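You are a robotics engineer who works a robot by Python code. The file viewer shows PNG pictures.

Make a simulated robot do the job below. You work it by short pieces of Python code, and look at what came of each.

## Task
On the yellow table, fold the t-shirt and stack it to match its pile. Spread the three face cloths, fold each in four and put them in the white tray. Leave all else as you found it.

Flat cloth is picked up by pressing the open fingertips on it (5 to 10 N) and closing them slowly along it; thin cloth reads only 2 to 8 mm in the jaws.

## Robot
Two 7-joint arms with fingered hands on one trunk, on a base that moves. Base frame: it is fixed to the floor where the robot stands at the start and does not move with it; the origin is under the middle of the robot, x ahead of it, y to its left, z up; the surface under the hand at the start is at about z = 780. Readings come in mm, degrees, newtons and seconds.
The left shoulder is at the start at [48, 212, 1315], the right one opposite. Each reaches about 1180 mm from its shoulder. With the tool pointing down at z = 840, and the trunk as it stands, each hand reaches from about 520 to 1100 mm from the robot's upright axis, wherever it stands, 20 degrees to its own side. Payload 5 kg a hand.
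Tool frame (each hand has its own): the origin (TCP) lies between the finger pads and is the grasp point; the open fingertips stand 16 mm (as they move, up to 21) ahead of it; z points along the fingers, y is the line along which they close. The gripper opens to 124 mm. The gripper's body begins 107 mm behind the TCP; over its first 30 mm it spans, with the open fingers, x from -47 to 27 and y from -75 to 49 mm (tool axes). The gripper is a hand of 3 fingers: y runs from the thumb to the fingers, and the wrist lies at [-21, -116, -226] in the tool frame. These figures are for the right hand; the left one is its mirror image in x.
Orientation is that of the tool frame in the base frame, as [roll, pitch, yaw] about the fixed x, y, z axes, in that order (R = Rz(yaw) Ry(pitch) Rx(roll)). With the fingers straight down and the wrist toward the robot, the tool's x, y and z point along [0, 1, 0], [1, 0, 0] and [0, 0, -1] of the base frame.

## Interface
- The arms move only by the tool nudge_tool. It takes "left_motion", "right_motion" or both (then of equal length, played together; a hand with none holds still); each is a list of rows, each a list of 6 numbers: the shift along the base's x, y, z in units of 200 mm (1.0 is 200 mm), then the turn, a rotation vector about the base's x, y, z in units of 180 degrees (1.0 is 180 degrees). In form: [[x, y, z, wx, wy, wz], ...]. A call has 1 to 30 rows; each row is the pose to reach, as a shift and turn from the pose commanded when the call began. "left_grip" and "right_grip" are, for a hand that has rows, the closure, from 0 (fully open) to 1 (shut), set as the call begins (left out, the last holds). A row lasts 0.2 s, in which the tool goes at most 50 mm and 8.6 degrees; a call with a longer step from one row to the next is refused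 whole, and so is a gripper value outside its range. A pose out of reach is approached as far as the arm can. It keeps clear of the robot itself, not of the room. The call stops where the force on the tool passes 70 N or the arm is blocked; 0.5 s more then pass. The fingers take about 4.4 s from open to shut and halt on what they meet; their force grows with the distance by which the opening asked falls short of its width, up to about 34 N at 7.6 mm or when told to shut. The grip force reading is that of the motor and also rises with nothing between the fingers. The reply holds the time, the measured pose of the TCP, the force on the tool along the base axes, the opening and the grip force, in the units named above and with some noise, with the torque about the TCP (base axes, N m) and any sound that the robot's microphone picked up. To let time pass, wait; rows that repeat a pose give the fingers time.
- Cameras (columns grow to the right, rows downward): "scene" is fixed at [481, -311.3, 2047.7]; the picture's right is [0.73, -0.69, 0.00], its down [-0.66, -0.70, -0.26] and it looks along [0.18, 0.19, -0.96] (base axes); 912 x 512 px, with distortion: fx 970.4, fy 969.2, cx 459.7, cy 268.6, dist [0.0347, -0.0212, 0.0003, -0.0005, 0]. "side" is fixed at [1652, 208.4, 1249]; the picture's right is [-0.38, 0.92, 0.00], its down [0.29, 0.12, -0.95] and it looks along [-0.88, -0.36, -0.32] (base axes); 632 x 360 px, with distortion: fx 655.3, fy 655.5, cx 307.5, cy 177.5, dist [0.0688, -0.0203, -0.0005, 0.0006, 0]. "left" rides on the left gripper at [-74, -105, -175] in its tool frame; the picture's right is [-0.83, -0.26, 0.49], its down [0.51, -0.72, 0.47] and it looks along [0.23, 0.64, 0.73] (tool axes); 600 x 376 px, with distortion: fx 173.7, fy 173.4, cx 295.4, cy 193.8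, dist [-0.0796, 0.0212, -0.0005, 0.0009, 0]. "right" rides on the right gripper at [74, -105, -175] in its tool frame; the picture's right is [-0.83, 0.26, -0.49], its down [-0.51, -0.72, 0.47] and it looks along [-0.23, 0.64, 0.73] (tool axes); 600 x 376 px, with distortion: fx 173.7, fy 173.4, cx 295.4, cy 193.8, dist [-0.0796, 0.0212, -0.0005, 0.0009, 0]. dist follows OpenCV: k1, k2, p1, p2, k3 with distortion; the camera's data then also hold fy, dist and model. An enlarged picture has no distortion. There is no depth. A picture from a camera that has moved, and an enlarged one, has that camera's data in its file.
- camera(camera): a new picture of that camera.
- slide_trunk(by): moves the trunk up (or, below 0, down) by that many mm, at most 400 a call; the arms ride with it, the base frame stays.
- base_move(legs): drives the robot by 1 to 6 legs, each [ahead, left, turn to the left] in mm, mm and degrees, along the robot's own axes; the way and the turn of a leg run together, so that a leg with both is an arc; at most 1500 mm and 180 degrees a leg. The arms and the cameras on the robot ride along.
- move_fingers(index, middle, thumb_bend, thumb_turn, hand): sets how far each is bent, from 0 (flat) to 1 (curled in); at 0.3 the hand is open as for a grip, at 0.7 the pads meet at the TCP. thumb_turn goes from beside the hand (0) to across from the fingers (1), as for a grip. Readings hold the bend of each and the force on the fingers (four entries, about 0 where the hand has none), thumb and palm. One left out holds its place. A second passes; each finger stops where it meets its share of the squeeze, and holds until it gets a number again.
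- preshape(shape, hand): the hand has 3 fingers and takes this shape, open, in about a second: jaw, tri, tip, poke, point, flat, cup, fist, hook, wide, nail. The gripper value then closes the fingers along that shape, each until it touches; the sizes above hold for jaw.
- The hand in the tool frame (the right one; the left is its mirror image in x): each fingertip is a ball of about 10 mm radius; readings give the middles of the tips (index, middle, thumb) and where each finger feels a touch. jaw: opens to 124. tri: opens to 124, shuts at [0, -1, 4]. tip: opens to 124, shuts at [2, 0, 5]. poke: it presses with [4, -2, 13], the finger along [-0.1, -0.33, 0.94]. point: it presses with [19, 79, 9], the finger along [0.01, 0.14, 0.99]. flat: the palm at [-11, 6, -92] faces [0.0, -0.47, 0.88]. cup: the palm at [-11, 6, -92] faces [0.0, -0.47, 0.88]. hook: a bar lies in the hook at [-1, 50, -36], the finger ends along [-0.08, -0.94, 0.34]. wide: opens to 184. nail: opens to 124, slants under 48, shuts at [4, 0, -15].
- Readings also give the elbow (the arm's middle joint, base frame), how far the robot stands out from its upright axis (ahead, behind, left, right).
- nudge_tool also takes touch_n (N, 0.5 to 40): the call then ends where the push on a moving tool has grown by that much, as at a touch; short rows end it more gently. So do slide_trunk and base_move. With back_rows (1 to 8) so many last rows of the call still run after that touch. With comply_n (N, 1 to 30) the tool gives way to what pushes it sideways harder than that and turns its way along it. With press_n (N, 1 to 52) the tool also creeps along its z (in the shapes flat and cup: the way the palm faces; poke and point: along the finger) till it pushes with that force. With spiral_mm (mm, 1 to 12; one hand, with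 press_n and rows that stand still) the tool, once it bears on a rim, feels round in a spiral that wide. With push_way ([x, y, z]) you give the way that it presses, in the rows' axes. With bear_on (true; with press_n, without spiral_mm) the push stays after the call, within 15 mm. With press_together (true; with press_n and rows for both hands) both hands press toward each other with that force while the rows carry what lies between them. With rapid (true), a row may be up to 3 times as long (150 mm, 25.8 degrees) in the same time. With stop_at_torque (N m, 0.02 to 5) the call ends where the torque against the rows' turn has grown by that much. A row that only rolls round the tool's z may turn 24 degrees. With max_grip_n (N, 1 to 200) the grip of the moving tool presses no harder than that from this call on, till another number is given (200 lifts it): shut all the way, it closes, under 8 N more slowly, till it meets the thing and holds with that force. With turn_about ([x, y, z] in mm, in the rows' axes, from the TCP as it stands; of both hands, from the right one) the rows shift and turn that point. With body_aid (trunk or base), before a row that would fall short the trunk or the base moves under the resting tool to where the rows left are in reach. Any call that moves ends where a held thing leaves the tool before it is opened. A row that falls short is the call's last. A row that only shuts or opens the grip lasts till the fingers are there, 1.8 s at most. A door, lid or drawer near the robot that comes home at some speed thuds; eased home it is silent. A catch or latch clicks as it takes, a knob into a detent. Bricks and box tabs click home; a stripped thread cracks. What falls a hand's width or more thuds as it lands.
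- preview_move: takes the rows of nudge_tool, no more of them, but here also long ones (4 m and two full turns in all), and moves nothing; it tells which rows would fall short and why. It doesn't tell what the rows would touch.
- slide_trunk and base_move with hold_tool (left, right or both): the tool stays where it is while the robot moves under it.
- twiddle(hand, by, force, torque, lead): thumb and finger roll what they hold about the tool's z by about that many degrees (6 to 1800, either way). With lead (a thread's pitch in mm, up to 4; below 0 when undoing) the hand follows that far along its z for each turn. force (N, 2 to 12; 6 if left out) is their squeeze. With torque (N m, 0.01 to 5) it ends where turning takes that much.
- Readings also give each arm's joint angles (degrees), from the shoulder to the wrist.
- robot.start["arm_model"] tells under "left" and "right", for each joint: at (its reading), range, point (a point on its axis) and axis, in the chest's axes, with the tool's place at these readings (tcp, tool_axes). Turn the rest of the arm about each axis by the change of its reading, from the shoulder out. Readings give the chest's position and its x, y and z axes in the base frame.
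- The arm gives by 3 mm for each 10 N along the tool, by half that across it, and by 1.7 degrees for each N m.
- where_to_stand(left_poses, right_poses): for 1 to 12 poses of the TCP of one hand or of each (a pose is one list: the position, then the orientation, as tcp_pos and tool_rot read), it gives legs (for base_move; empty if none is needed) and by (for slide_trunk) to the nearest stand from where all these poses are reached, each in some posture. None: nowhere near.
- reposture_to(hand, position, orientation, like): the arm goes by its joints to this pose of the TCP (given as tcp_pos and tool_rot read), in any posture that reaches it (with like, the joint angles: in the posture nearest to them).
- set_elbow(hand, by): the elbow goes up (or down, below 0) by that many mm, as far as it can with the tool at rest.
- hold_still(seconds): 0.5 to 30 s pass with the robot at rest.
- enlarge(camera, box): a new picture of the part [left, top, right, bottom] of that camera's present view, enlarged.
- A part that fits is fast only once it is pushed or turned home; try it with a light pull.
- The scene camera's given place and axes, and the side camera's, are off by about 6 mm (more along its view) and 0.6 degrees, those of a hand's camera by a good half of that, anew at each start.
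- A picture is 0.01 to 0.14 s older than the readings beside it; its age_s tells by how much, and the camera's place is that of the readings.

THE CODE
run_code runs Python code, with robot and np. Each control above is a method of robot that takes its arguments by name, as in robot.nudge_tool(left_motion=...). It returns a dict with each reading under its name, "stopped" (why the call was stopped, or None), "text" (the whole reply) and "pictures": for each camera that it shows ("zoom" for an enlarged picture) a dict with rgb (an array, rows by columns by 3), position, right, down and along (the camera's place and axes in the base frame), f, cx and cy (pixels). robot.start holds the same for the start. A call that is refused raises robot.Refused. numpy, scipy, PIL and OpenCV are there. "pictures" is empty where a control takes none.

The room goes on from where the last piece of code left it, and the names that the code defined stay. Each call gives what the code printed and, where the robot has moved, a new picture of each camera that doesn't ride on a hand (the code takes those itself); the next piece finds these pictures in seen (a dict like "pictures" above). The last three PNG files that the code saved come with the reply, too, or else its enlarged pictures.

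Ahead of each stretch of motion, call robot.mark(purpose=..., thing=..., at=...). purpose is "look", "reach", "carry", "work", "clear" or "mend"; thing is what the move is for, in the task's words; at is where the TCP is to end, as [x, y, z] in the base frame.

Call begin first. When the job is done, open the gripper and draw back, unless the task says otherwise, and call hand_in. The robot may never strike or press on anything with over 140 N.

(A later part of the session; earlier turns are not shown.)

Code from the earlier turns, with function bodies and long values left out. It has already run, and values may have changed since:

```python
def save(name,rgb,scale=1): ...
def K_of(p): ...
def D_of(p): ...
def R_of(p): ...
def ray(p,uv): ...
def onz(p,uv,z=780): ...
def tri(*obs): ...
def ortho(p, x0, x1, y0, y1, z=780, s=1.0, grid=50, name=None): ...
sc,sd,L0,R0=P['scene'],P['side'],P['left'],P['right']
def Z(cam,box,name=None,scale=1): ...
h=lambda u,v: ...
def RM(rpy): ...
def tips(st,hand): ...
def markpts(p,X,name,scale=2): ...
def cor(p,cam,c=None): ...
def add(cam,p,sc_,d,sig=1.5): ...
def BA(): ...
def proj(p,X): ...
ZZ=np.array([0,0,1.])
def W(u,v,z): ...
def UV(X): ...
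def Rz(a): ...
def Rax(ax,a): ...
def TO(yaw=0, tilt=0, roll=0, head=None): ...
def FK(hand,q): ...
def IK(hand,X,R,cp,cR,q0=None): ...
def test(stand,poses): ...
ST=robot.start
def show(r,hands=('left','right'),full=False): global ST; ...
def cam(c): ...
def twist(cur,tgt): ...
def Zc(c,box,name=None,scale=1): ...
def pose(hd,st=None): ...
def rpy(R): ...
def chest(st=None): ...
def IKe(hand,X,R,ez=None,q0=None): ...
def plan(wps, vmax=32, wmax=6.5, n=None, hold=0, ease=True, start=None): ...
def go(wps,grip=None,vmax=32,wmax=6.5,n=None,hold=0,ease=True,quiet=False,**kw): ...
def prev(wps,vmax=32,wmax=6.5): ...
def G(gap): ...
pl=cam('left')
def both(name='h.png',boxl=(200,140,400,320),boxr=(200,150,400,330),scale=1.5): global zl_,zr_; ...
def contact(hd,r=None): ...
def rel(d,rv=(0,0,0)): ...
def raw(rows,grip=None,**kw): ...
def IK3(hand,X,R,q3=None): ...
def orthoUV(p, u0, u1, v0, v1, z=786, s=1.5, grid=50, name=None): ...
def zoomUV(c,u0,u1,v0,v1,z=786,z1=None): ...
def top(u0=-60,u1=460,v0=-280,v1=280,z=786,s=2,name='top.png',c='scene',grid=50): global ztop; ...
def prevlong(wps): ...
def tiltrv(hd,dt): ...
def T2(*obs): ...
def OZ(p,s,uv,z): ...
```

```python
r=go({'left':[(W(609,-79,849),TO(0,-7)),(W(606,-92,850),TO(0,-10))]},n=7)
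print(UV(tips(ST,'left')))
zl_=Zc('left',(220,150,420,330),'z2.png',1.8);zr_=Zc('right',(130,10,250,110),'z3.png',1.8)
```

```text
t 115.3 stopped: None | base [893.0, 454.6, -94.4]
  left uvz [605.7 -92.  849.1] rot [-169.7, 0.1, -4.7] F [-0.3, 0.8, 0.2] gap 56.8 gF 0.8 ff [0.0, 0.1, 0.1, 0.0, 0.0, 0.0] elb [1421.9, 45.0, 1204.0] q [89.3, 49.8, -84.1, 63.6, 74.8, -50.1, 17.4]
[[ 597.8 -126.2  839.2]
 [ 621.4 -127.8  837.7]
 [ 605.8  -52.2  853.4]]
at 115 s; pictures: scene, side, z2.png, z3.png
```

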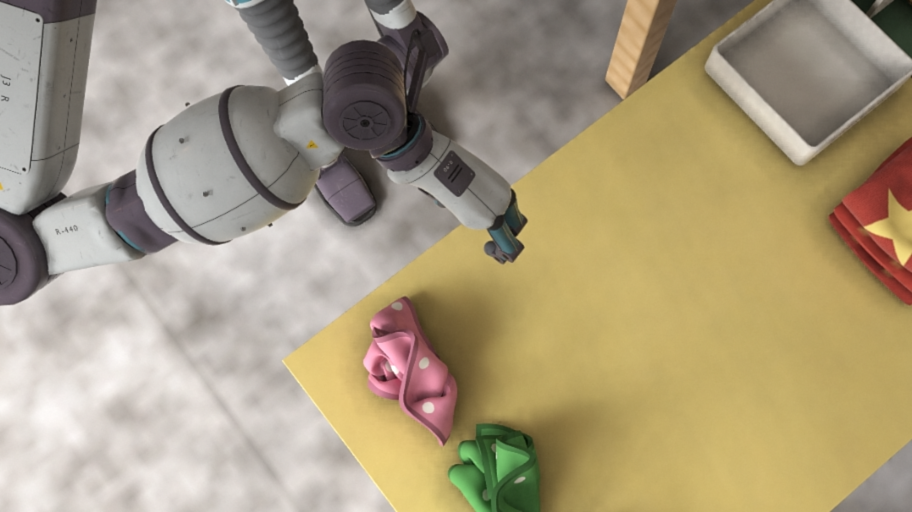

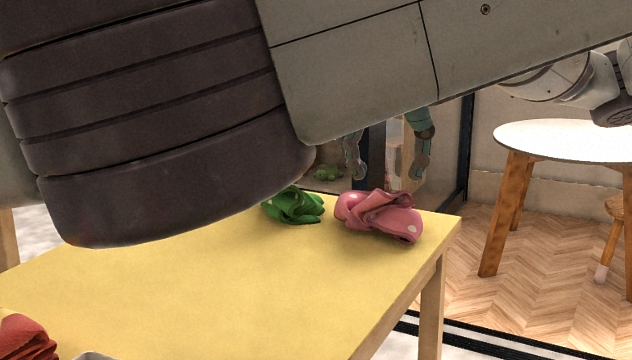

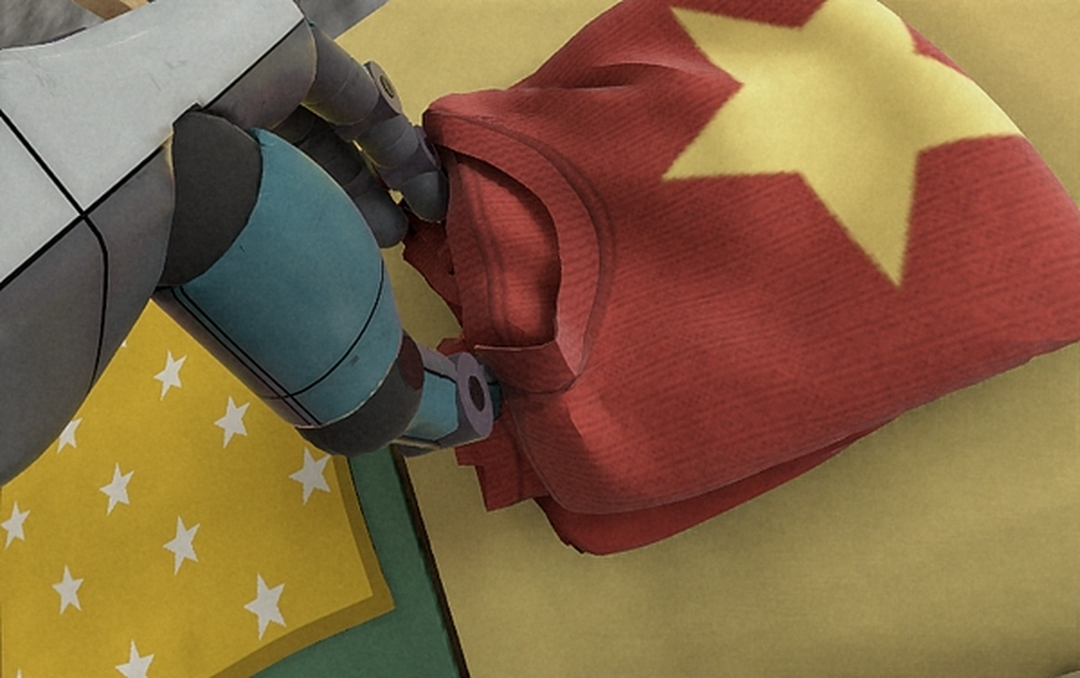

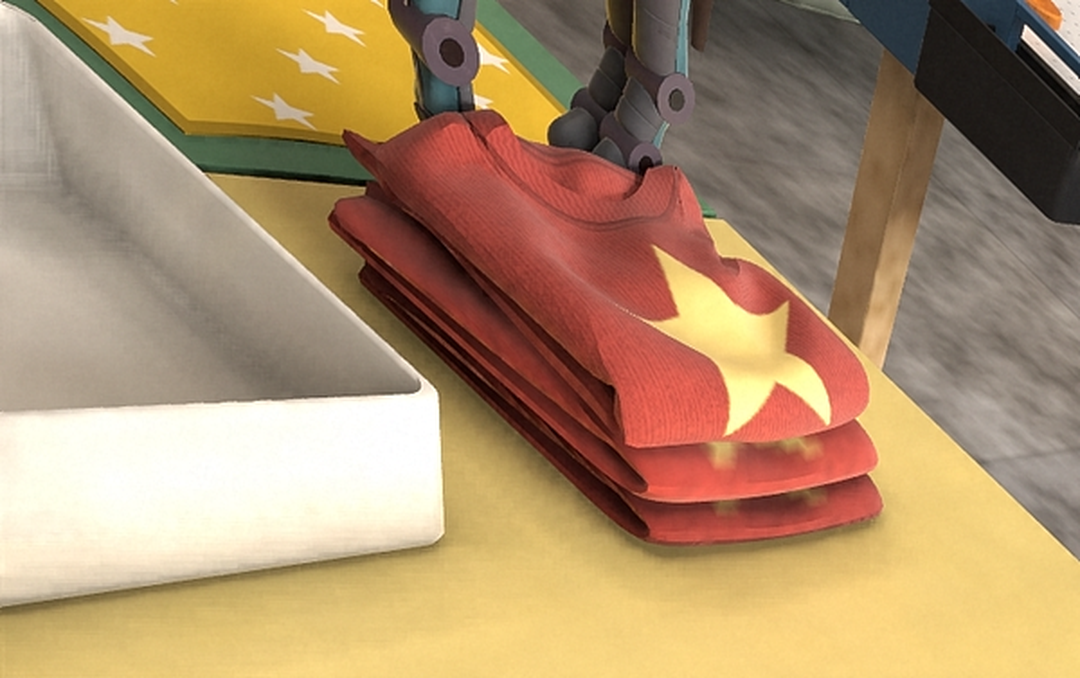

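```python
r=go({'left':[(W(612,-92,875),TO(0,-10)),(W(625,-80,925),TO(0,-10))]},grip={'left':G(30)},vmax=14)
zs=Zc('scene',[760,130,912,330]);zl_=Zc('left',(260,160,480,340),'z2.png',1.8);zr_=Zc('right',(130,10,250,110),'z3.png',1.8)
a=[orthoUV(p,400,650,-190,30,z=845,s=2.5,grid=20) for p in (zs,zl_)];save('o1.png',np.hstack(a))
```

```text
t 116.4 stopped: stopped in row 4 (left hand): the held thing left the tool; the commanded pose is now the measured one | base [893.0, 454.6, -94.4]
  left uvz [613.6 -91.3 882.4] rot [-170.2, -0.4, -5.2] F [-0.7, 0.2, 0.1] gap 23.2 gF 0.0 ff [0.0, 0.0, 0.0, 0.0, 0.0, 0.1] elb [1432.1, 50.1, 1219.9] q [91.8, 51.6, -84.5, 65.7, 75.2, -51.8, 17.0]
  >> stopped in row 4 (left hand): the held thing left the tool; the commanded pose is now the measured one
at 117 s; pictures: scene, side, z2.png, z3.png, o1.png
```

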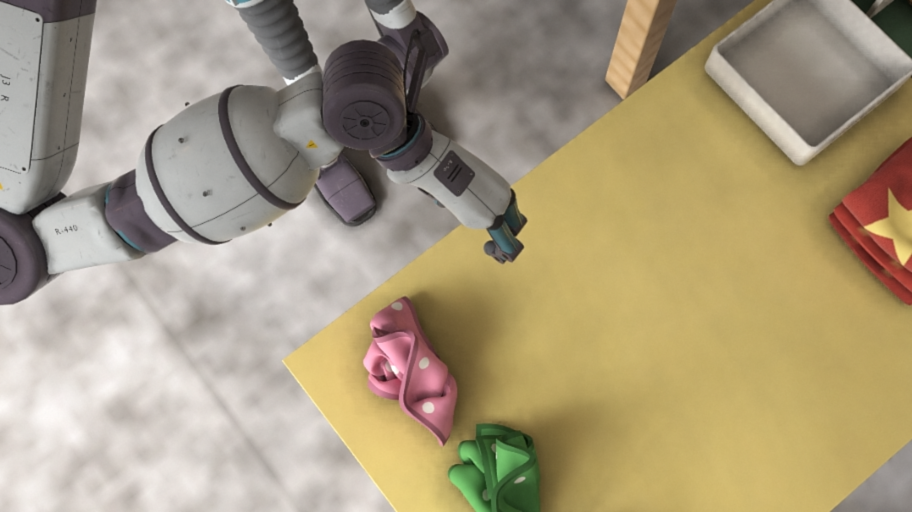

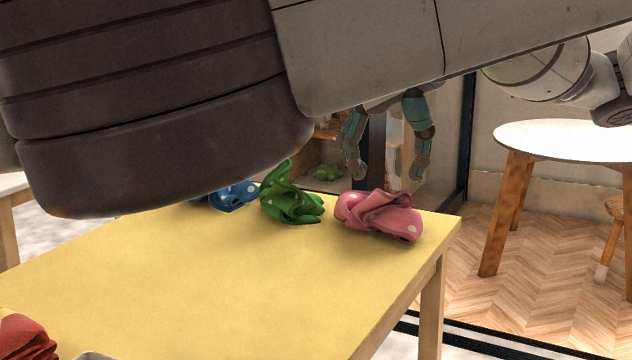

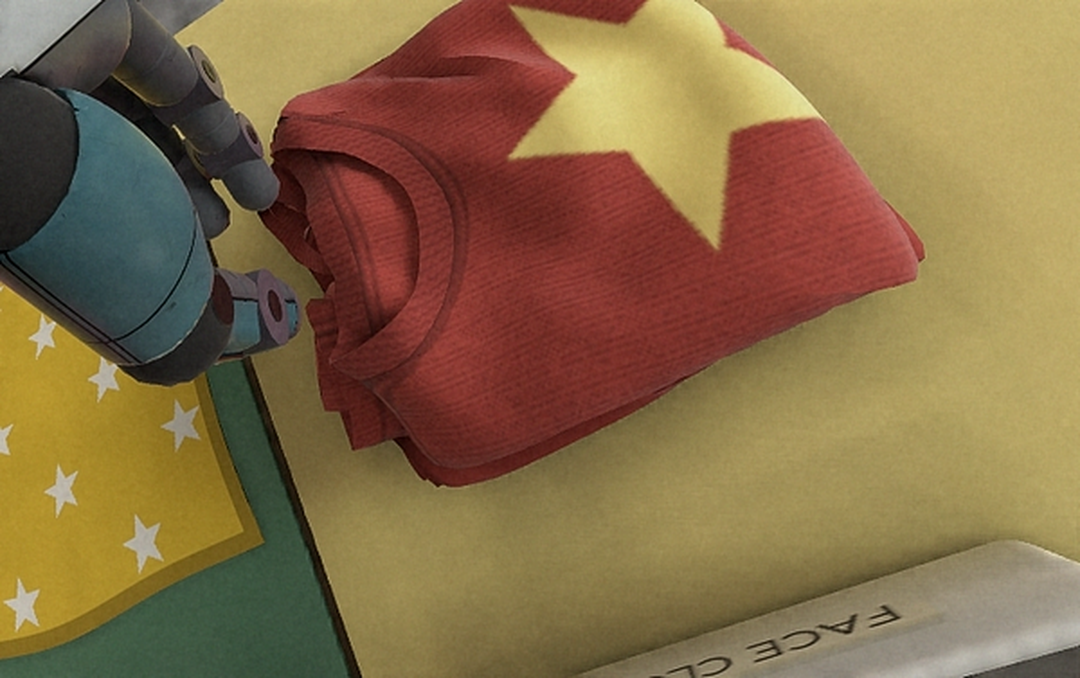

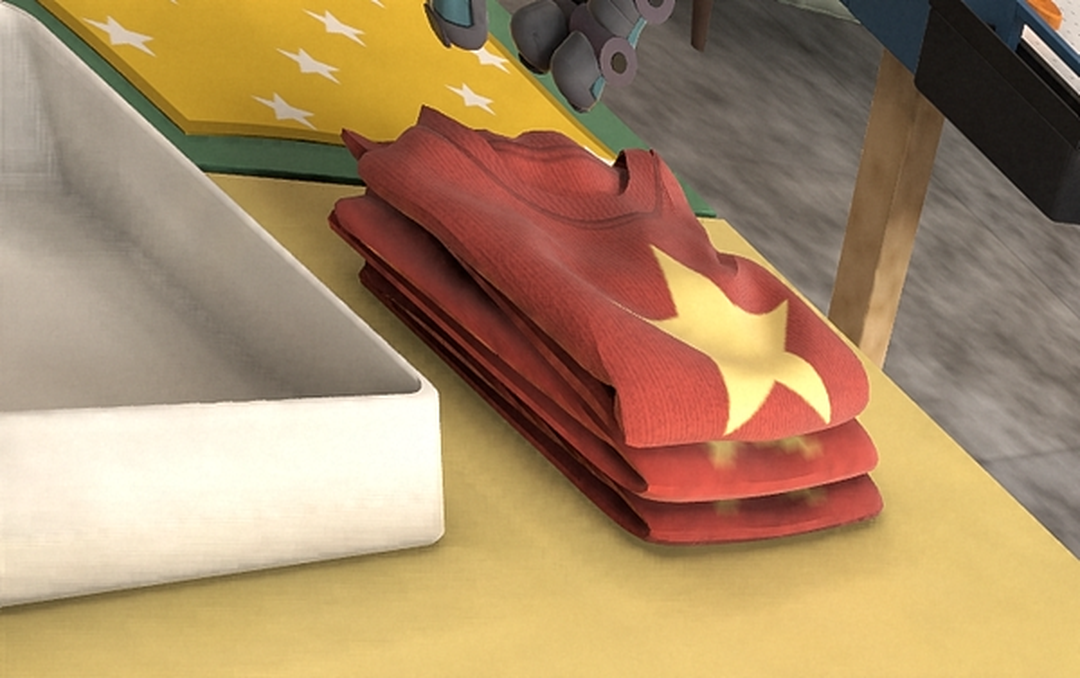

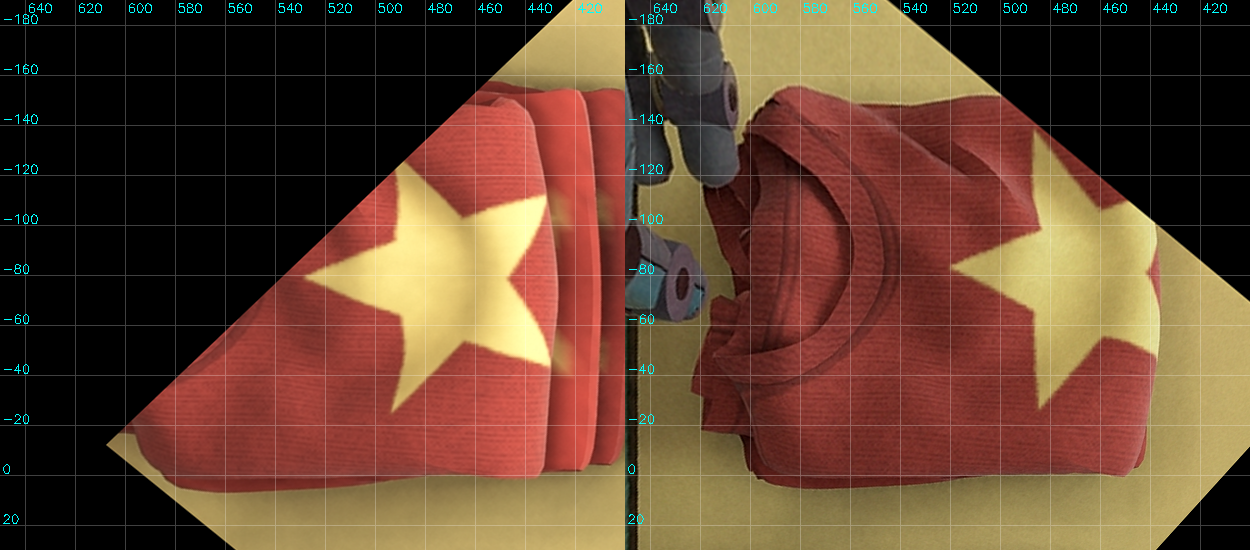

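```python
zs=Zc('scene',[345,285,545,512],'z1.png',1.6)
save('r.png',cam('right')['rgb'],2)
zd=Zc('side',[250,150,440,257],'z2.png',2)
```

```text
at 117 s; pictures: z1.png, r.png, z2.png
```

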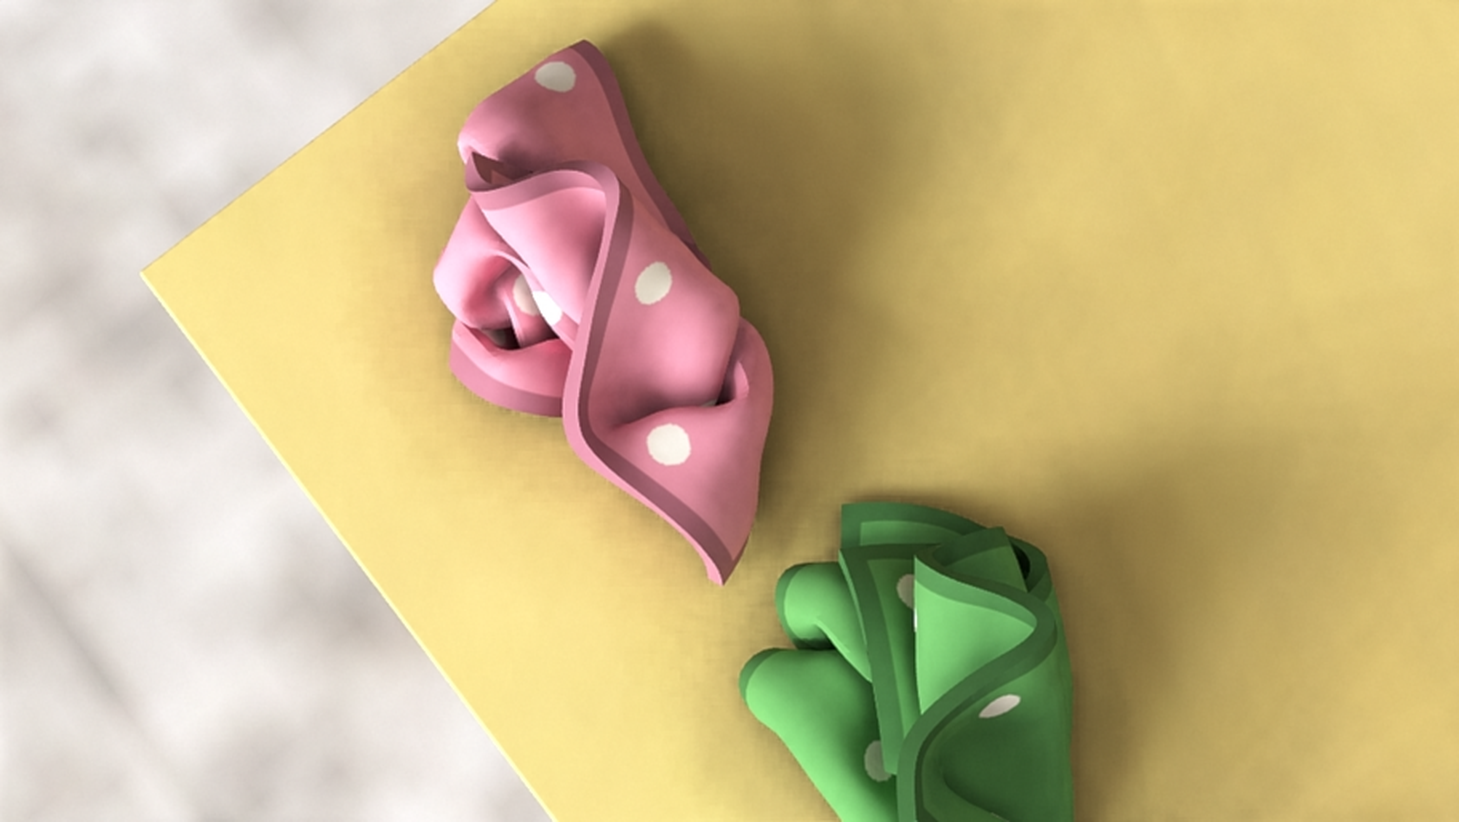

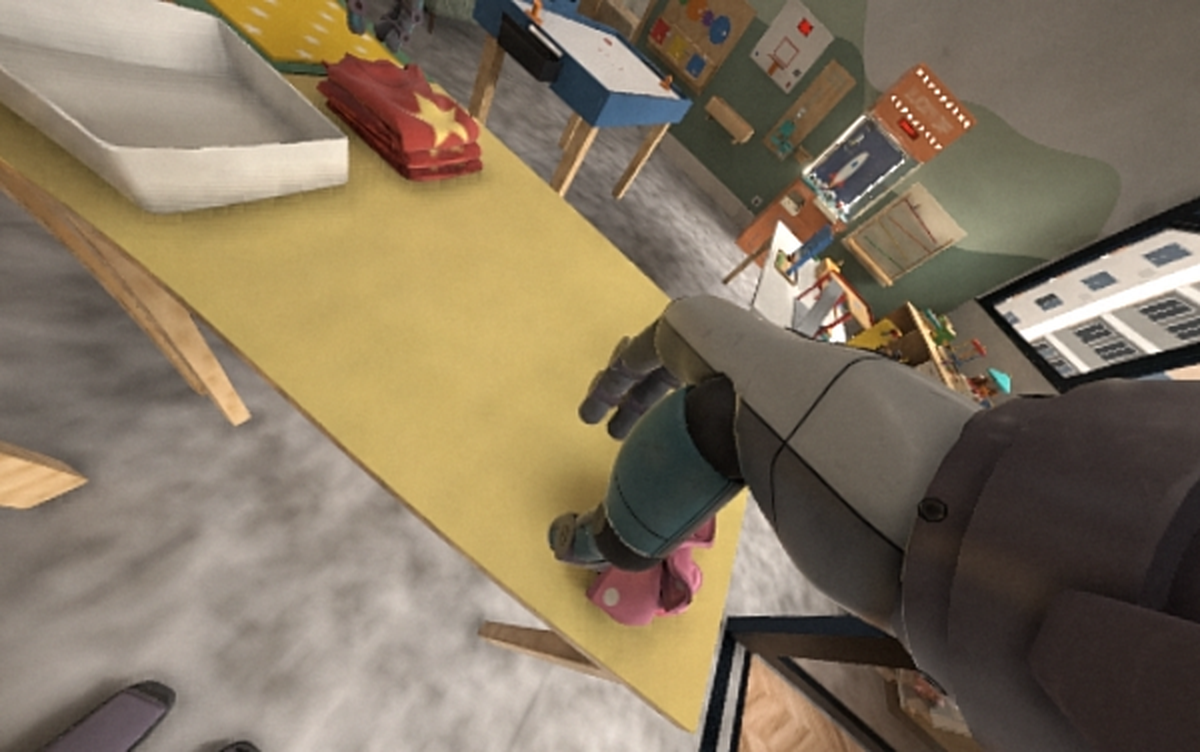

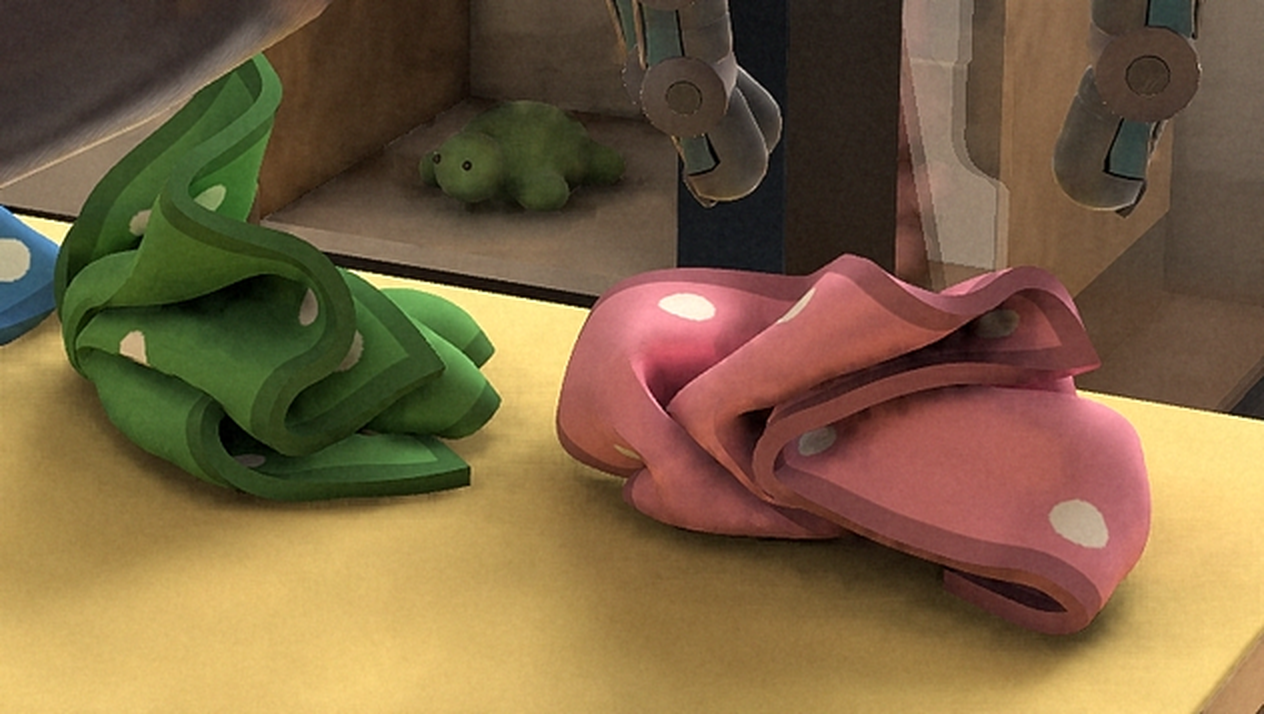

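```python
R0c=cor(R0,'right')
print('pink B',T2((zs,1.6,(722,583)),(R0c,2,(204,455))))
print('pink A',T2((zs,1.6,(467,150)),(zd,2,(1097,365))))
print('pink hem1',T2((zs,1.6,(472,188)),(zd,2,(1040,268))))
print('pink hem2',T2((zs,1.6,(612,180)),(zd,2,(850,256))),T2((zs,1.6,(612,180)),(zd,2,(955,315))),T2((zs,1.6,(612,180)),(R0c,2,(100,282))))
print('pink dot1',T2((zs,1.6,(669,443)),(zd,2,(687,307)),(R0c,2,(146,396))))
print('pink dot2',T2((zs,1.6,(653,282)),(zd,2,(796,305)),(R0c,2,(120,328))))
print('pink dot3',T2((zs,1.6,(555,76)),(zd,2,(1079,523))))
print('green C2',T2((zs,1.6,(841,549)),(zd,2,(443,370))),'C3',T2((zs,1.6,(843,505)),(zd,2,(470,475))))
a=[orthoUV(p,-260,-40,-80,290,z=820,s=2.5,grid=20) for p in (zs,R0c)];save('o1.png',np.hstack(a))
save('z1.png',pl['rgb'],2) 
```

```text
pink B (array([-167.,   83.,  791.]), [0.6, 0.6])
pink A (array([-145.,  252.,  836.]), [0.8, 0.8])
pink hem1 (array([-152.,  234.,  858.]), [2.1, 2.1])
pink hem2 (array([-112.,  200.,  870.]), [6.2, 6.2]) (array([-116.,  215.,  853.]), [6.3, 6.3]) (array([-109.,  207.,  856.]), [4.9, 4.9])
pink dot1 (array([-153.,  128.,  830.]), [0.4, 0.6, 0.3])
pink dot2 (array([-124.,  173.,  847.]), [0.2, 0.3, 0.1])
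pink dot3 (array([-102.,  262.,  808.]), [0.3, 0.3])
green C2 (array([-128.,   64.,  809.]), [0.3, 0.3]) C3 (array([-116.,   78.,  784.]), [0.7, 0.7])
at 117 s; pictures: o1.png, z1.png
```

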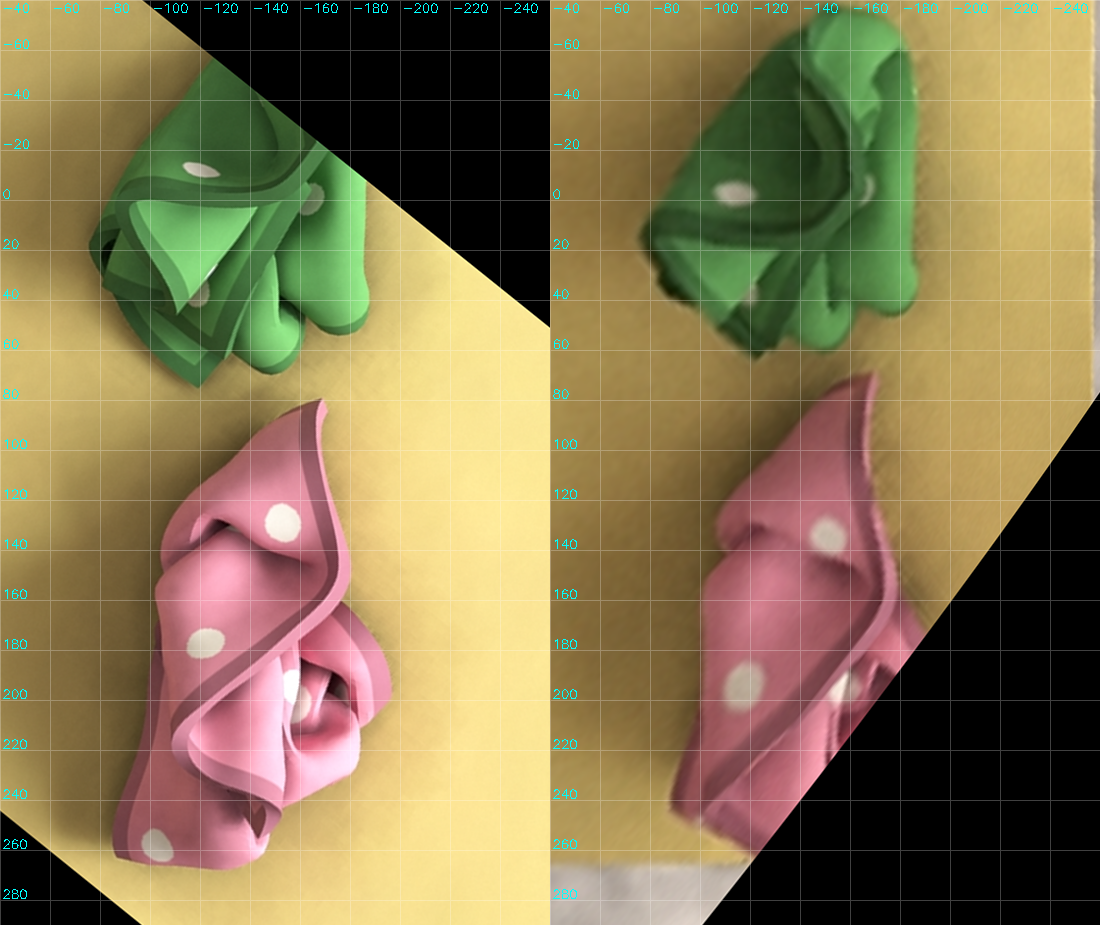

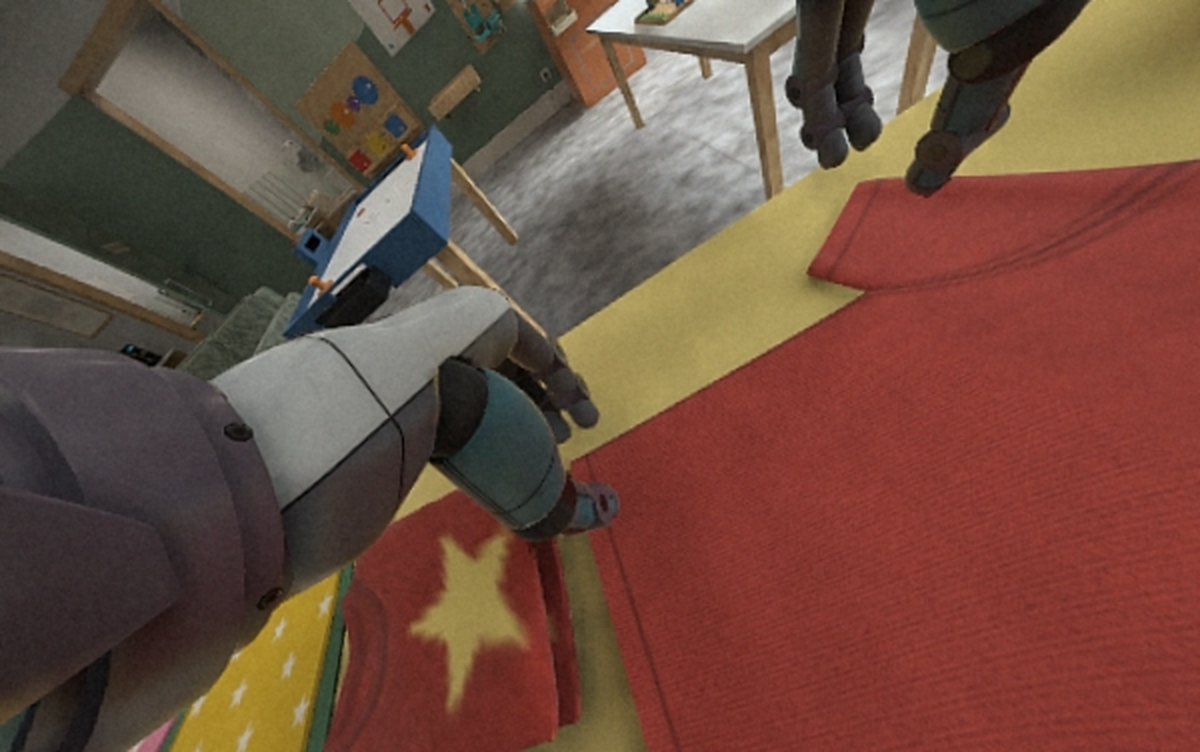

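```python
wp={'left':[(W(500,-40,960),TO(-20,-5)),(W(150,60,960),TO(-72,0)),(W(-100,100,925),TO(-98,0)),(W(-158,103,868),TO(-100,0))],
    'right':[(W(-20,258,955),TO(32,0)),(W(-110,248,950),TO(85,0)),(W(-145,241,925),TO(108,0)),(W(-148,240,892),TO(110,0))]}
prev(wp,vmax=38)
IK3('left',W(-158,103,801),TO(-100,0));IK3('right',W(-148,240,848),TO(110,0));
robot.mark(purpose='reach',thing='pink face cloth, two corners of its top hem',at=W(-158,103,801).tolist())
r=go(wp,grip={'left':G(50),'right':G(40)},vmax=38)
zl_=Zc('left',(220,130,420,330));zr_=Zc('right',(200,150,400,330))
markpts(zl_,[W(-167,83,791),W(-145,252,836),W(-123.5,97,795),W(-192.5,109,795)],'z1.png',1.8);markpts(zr_,[W(-167,83,791),W(-145,252,836),W(-152,234,858)],'z2.png',1.8)
```

```text
25 rows: every row is in reach
left fingertips at the last pose, as now bent (base frame): [[528.0, -170.0, 863.0], [523.0, -192.0, 863.0], [575.0, -190.0, 864.0]]
right fingertips at the last pose, as now bent (base frame): [[608.0, -30.0, 887.0], [615.0, -53.0, 888.0], [530.0, -59.0, 889.0]]
left  err 0.0 q [ 82.   1. -84.  64.  90. -55. -48.] elbow [ 325.  291. 1100.] bulge [ 109.  158. 1058.] wrist [ -48.   62. 1026.]
right err 0.0 q [ 49.  60. -43. 106.  99. -80. -79.] elbow [-477.  560. 1100.] bulge [-345.  340. 1085.] wrist [-250.  180. 1073.]
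t 122.0 stopped: None | base [893.0, 454.6, -94.4]
  left uvz [-158.5  102.5  867.7] rot [-180.0, 0.2, -104.9] F [-0.5, 0.0, -0.3] gap 46.4 gF 0.1 ff [0.0, 0.1, 0.0, 0.0, 0.0, 0.0] elb [1059.1, -60.0, 1146.1] q [88.5, 2.9, -86.5, 69.1, 94.0, -55.4, -42.6]
  right uvz [-148.2  239.1  892.3] rot [179.8, 0.0, 104.9] F [0.1, -0.1, 0.3] gap 39.2 gF 0.0 ff [0.1, 0.1, 0.0, 0.0, 0.0, 0.1] elb [263.0, 296.0, 1116.0] q [51.2, 61.3, -41.4, 108.6, 101.2, -82.0, -75.7]
at 122 s; pictures: scene, side, z1.png, z2.png
```

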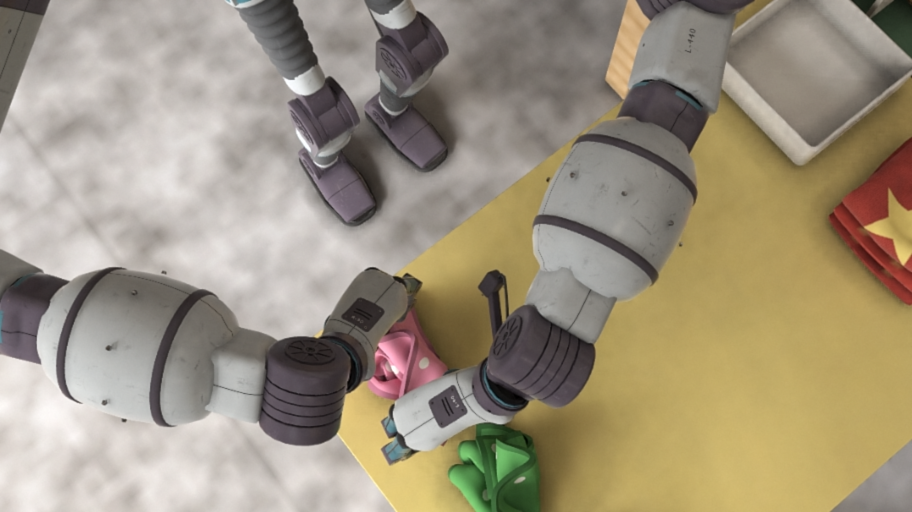

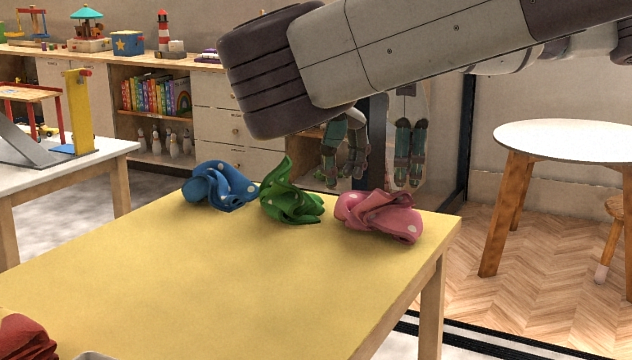

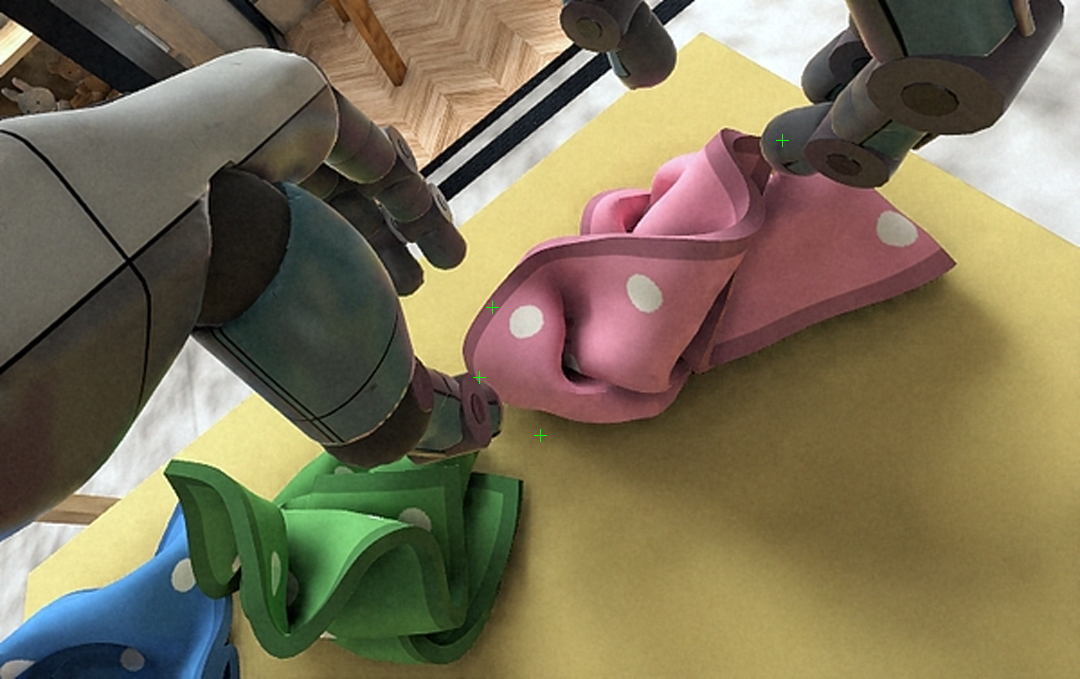

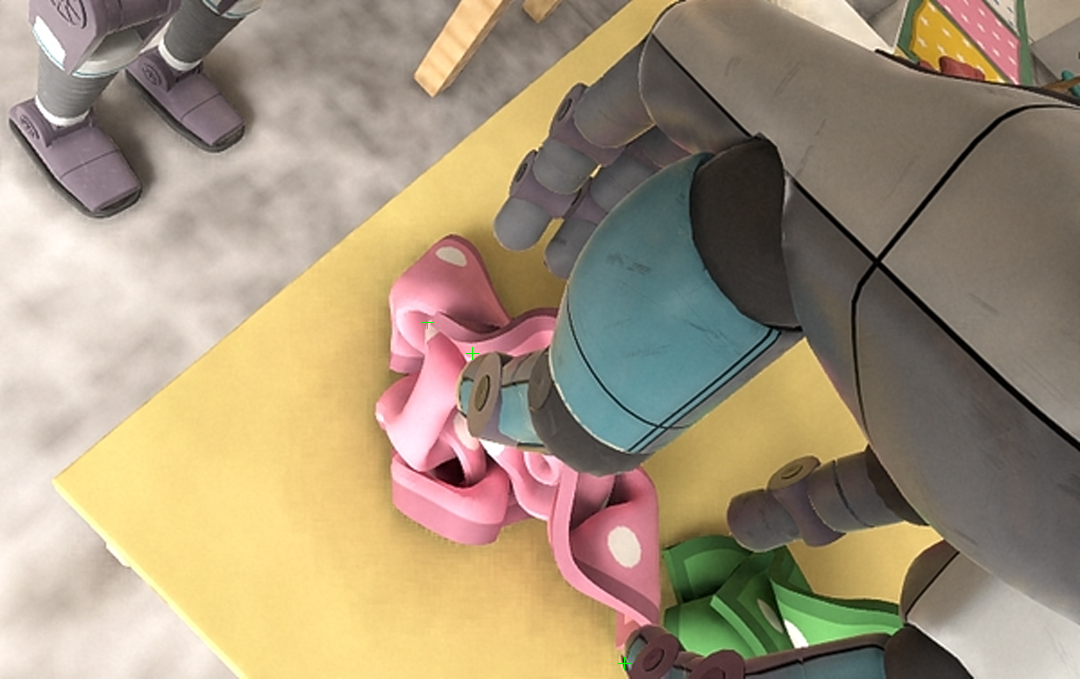

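```python
r=go({'left':[(W(-158,103,802),TO(-100,0))],'right':[(W(-149,241,849),TO(110,0))]},vmax=15)
zl_=Zc('left',(240,150,400,310),'z1.png',1.8);zr_=Zc('right',(220,190,350,320),'z2.png',1.8);Zc('side',[310,160,440,250],'z3.png',1.8);
```

```text
t 123.8 stopped: None | base [893.0, 454.6, -94.4]
  left uvz [-157.6  103.7  802.3] rot [179.9, 0.1, -104.9] F [-0.6, 0.3, 0.0] gap 46.4 gF 0.0 ff [0.1, 0.0, 0.0, 0.0, 0.1, 0.0] elb [1048.0, -44.0, 1111.8] q [84.0, 1.4, -87.5, 64.1, 93.2, -52.8, -47.5]
  right uvz [-148.7  241.2  848.9] rot [-179.9, 0.2, 105.4] F [-0.3, -0.2, 0.1] gap 39.2 gF 0.0 ff [0.1, 0.0, 0.1, 0.0, 0.1, 0.1] elb [269.9, 300.1, 1101.0] q [48.6, 60.0, -42.7, 106.3, 98.6, -79.9, -78.9]
at 124 s; pictures: scene, side, z1.png, z2.png, z3.png
```

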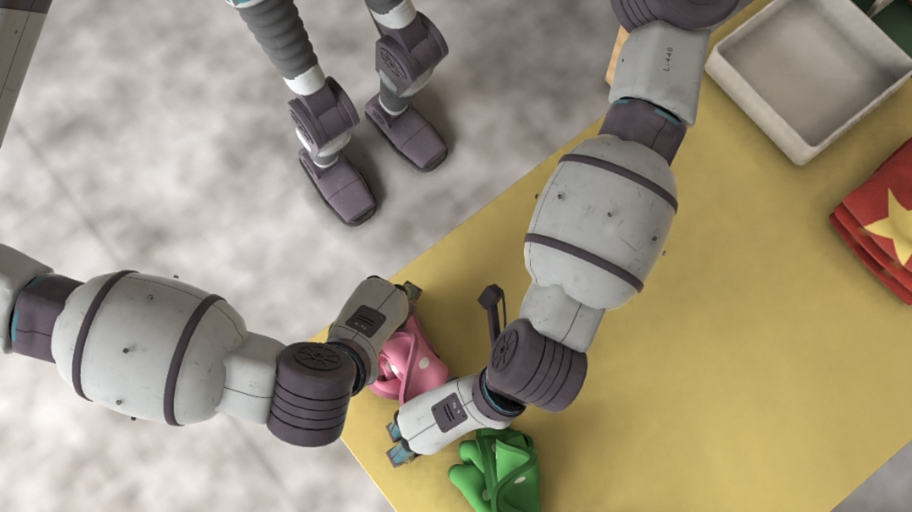

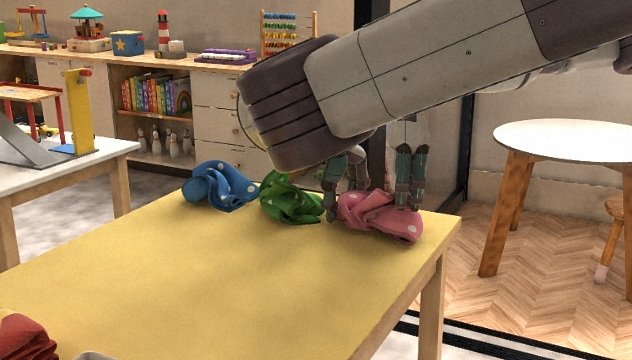

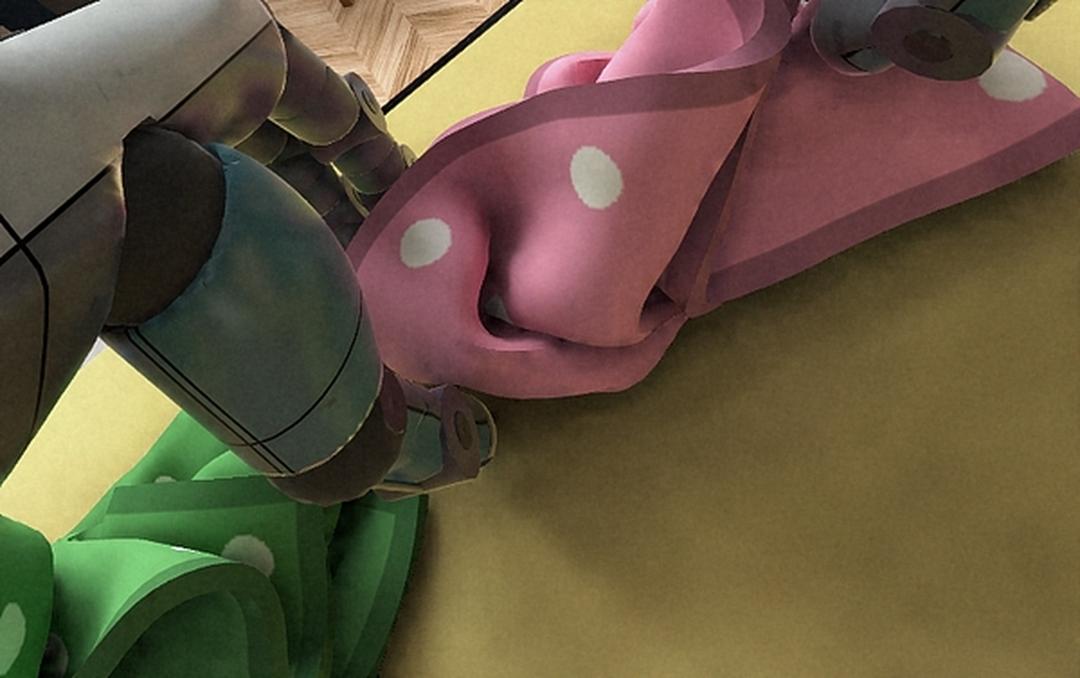

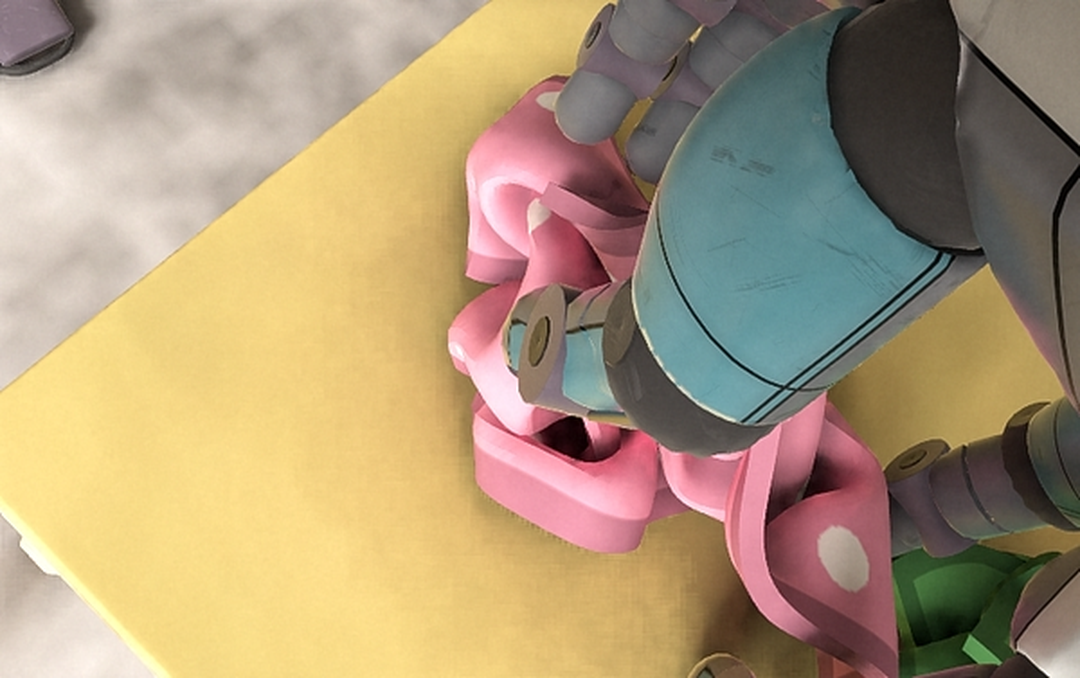

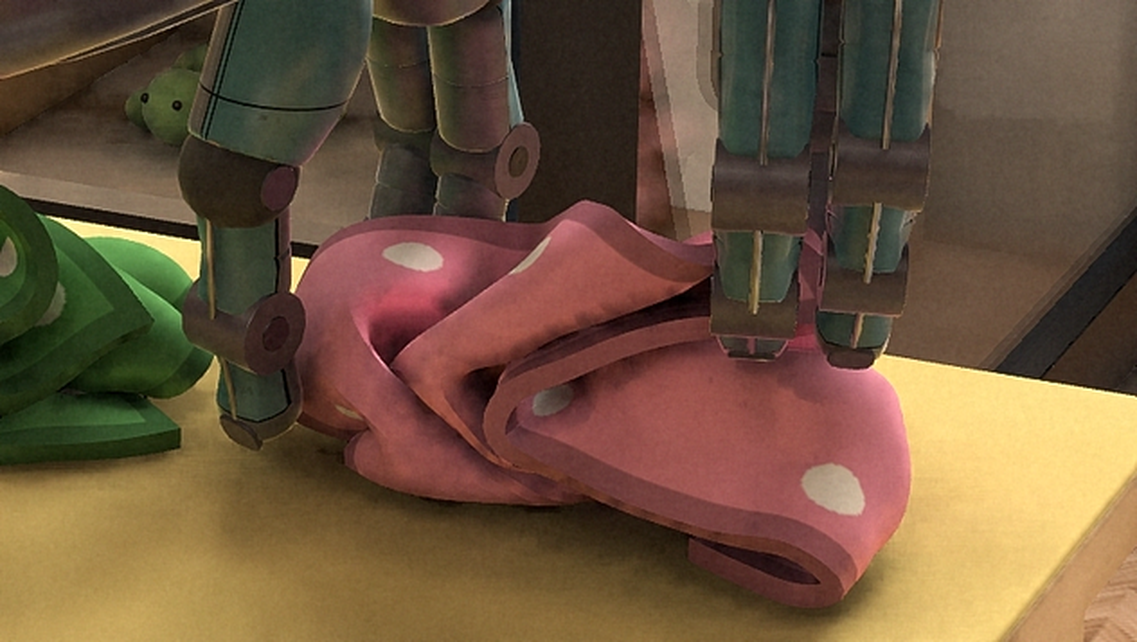

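```python
robot.mark(purpose='work',thing='pink face cloth: lift it by two corners and spread it',at=W(20,-85,1090).tolist())
r=raw({'left':[rel([0,0,-1])]*10,'right':[rel([0,0,2.5])]*10},grip={'left':1,'right':1})
r=go({'left':[(W(-150,100,850),TO(-100,0)),(W(-130,85,905),TO(-98,0))],'right':[(W(-146,243,885),TO(108,0)),(W(-128,245,925),TO(104,0))]},vmax=16)
zl_=Zc('left',(240,130,460,340),'z1.png',1.8);zr_=Zc('right',(200,180,380,360),'z2.png',1.8);Zc('side',[290,130,450,250],'z3.png',1.8);
```

```text
t 126.2 stopped: None | base [893.0, 454.6, -94.4]
  left uvz [-157.   103.5  801.1] rot [179.9, 0.1, -104.9] F [-0.6, 0.0, -0.2] gap 0.0 gF 34.1 ff [0.1, 0.0, 0.1, 0.0, 0.1, 0.0] elb [1048.0, -44.0, 1111.8] q [83.9, 1.4, -87.5, 64.0, 93.1, -52.7, -47.6]
  right uvz [-148.5  240.9  850.9] rot [-179.8, 0.2, 105.4] F [0.3, 0.6, 0.1] gap 0.0 gF 33.9 ff [0.0, 0.0, 0.0, 0.1, 0.1, 0.0] elb [270.2, 300.0, 1102.0] q [48.7, 60.1, -42.6, 106.5, 98.6, -80.0, -78.7]
t 128.5 stopped: None | base [893.0, 454.6, -94.4]
  left uvz [-130.5   85.2  905.3] rot [180.0, -0.3, -102.9] F [-0.8, 0.2, -0.5] gap 0.0 gF 34.5 ff [0.0, 0.0, 0.0, 0.0, 0.0, 0.0] elb [1086.0, -68.0, 1163.0] q [90.3, 6.2, -84.6, 72.4, 93.7, -57.0, -40.2]
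  right uvz [-128.4  245.3  925.1] rot [-180.0, -0.4, 99.1] F [0.0, 0.2, -0.3] gap 0.0 gF 34.1 ff [0.0, 0.1, 0.1, 0.0, 0.1, 0.0] elb [258.0, 298.0, 1128.0] q [52.2, 62.6, -40.8, 113.1, 101.0, -79.3, -66.3]
at 130 s; pictures: scene, side, z1.png, z2.png, z3.png
```

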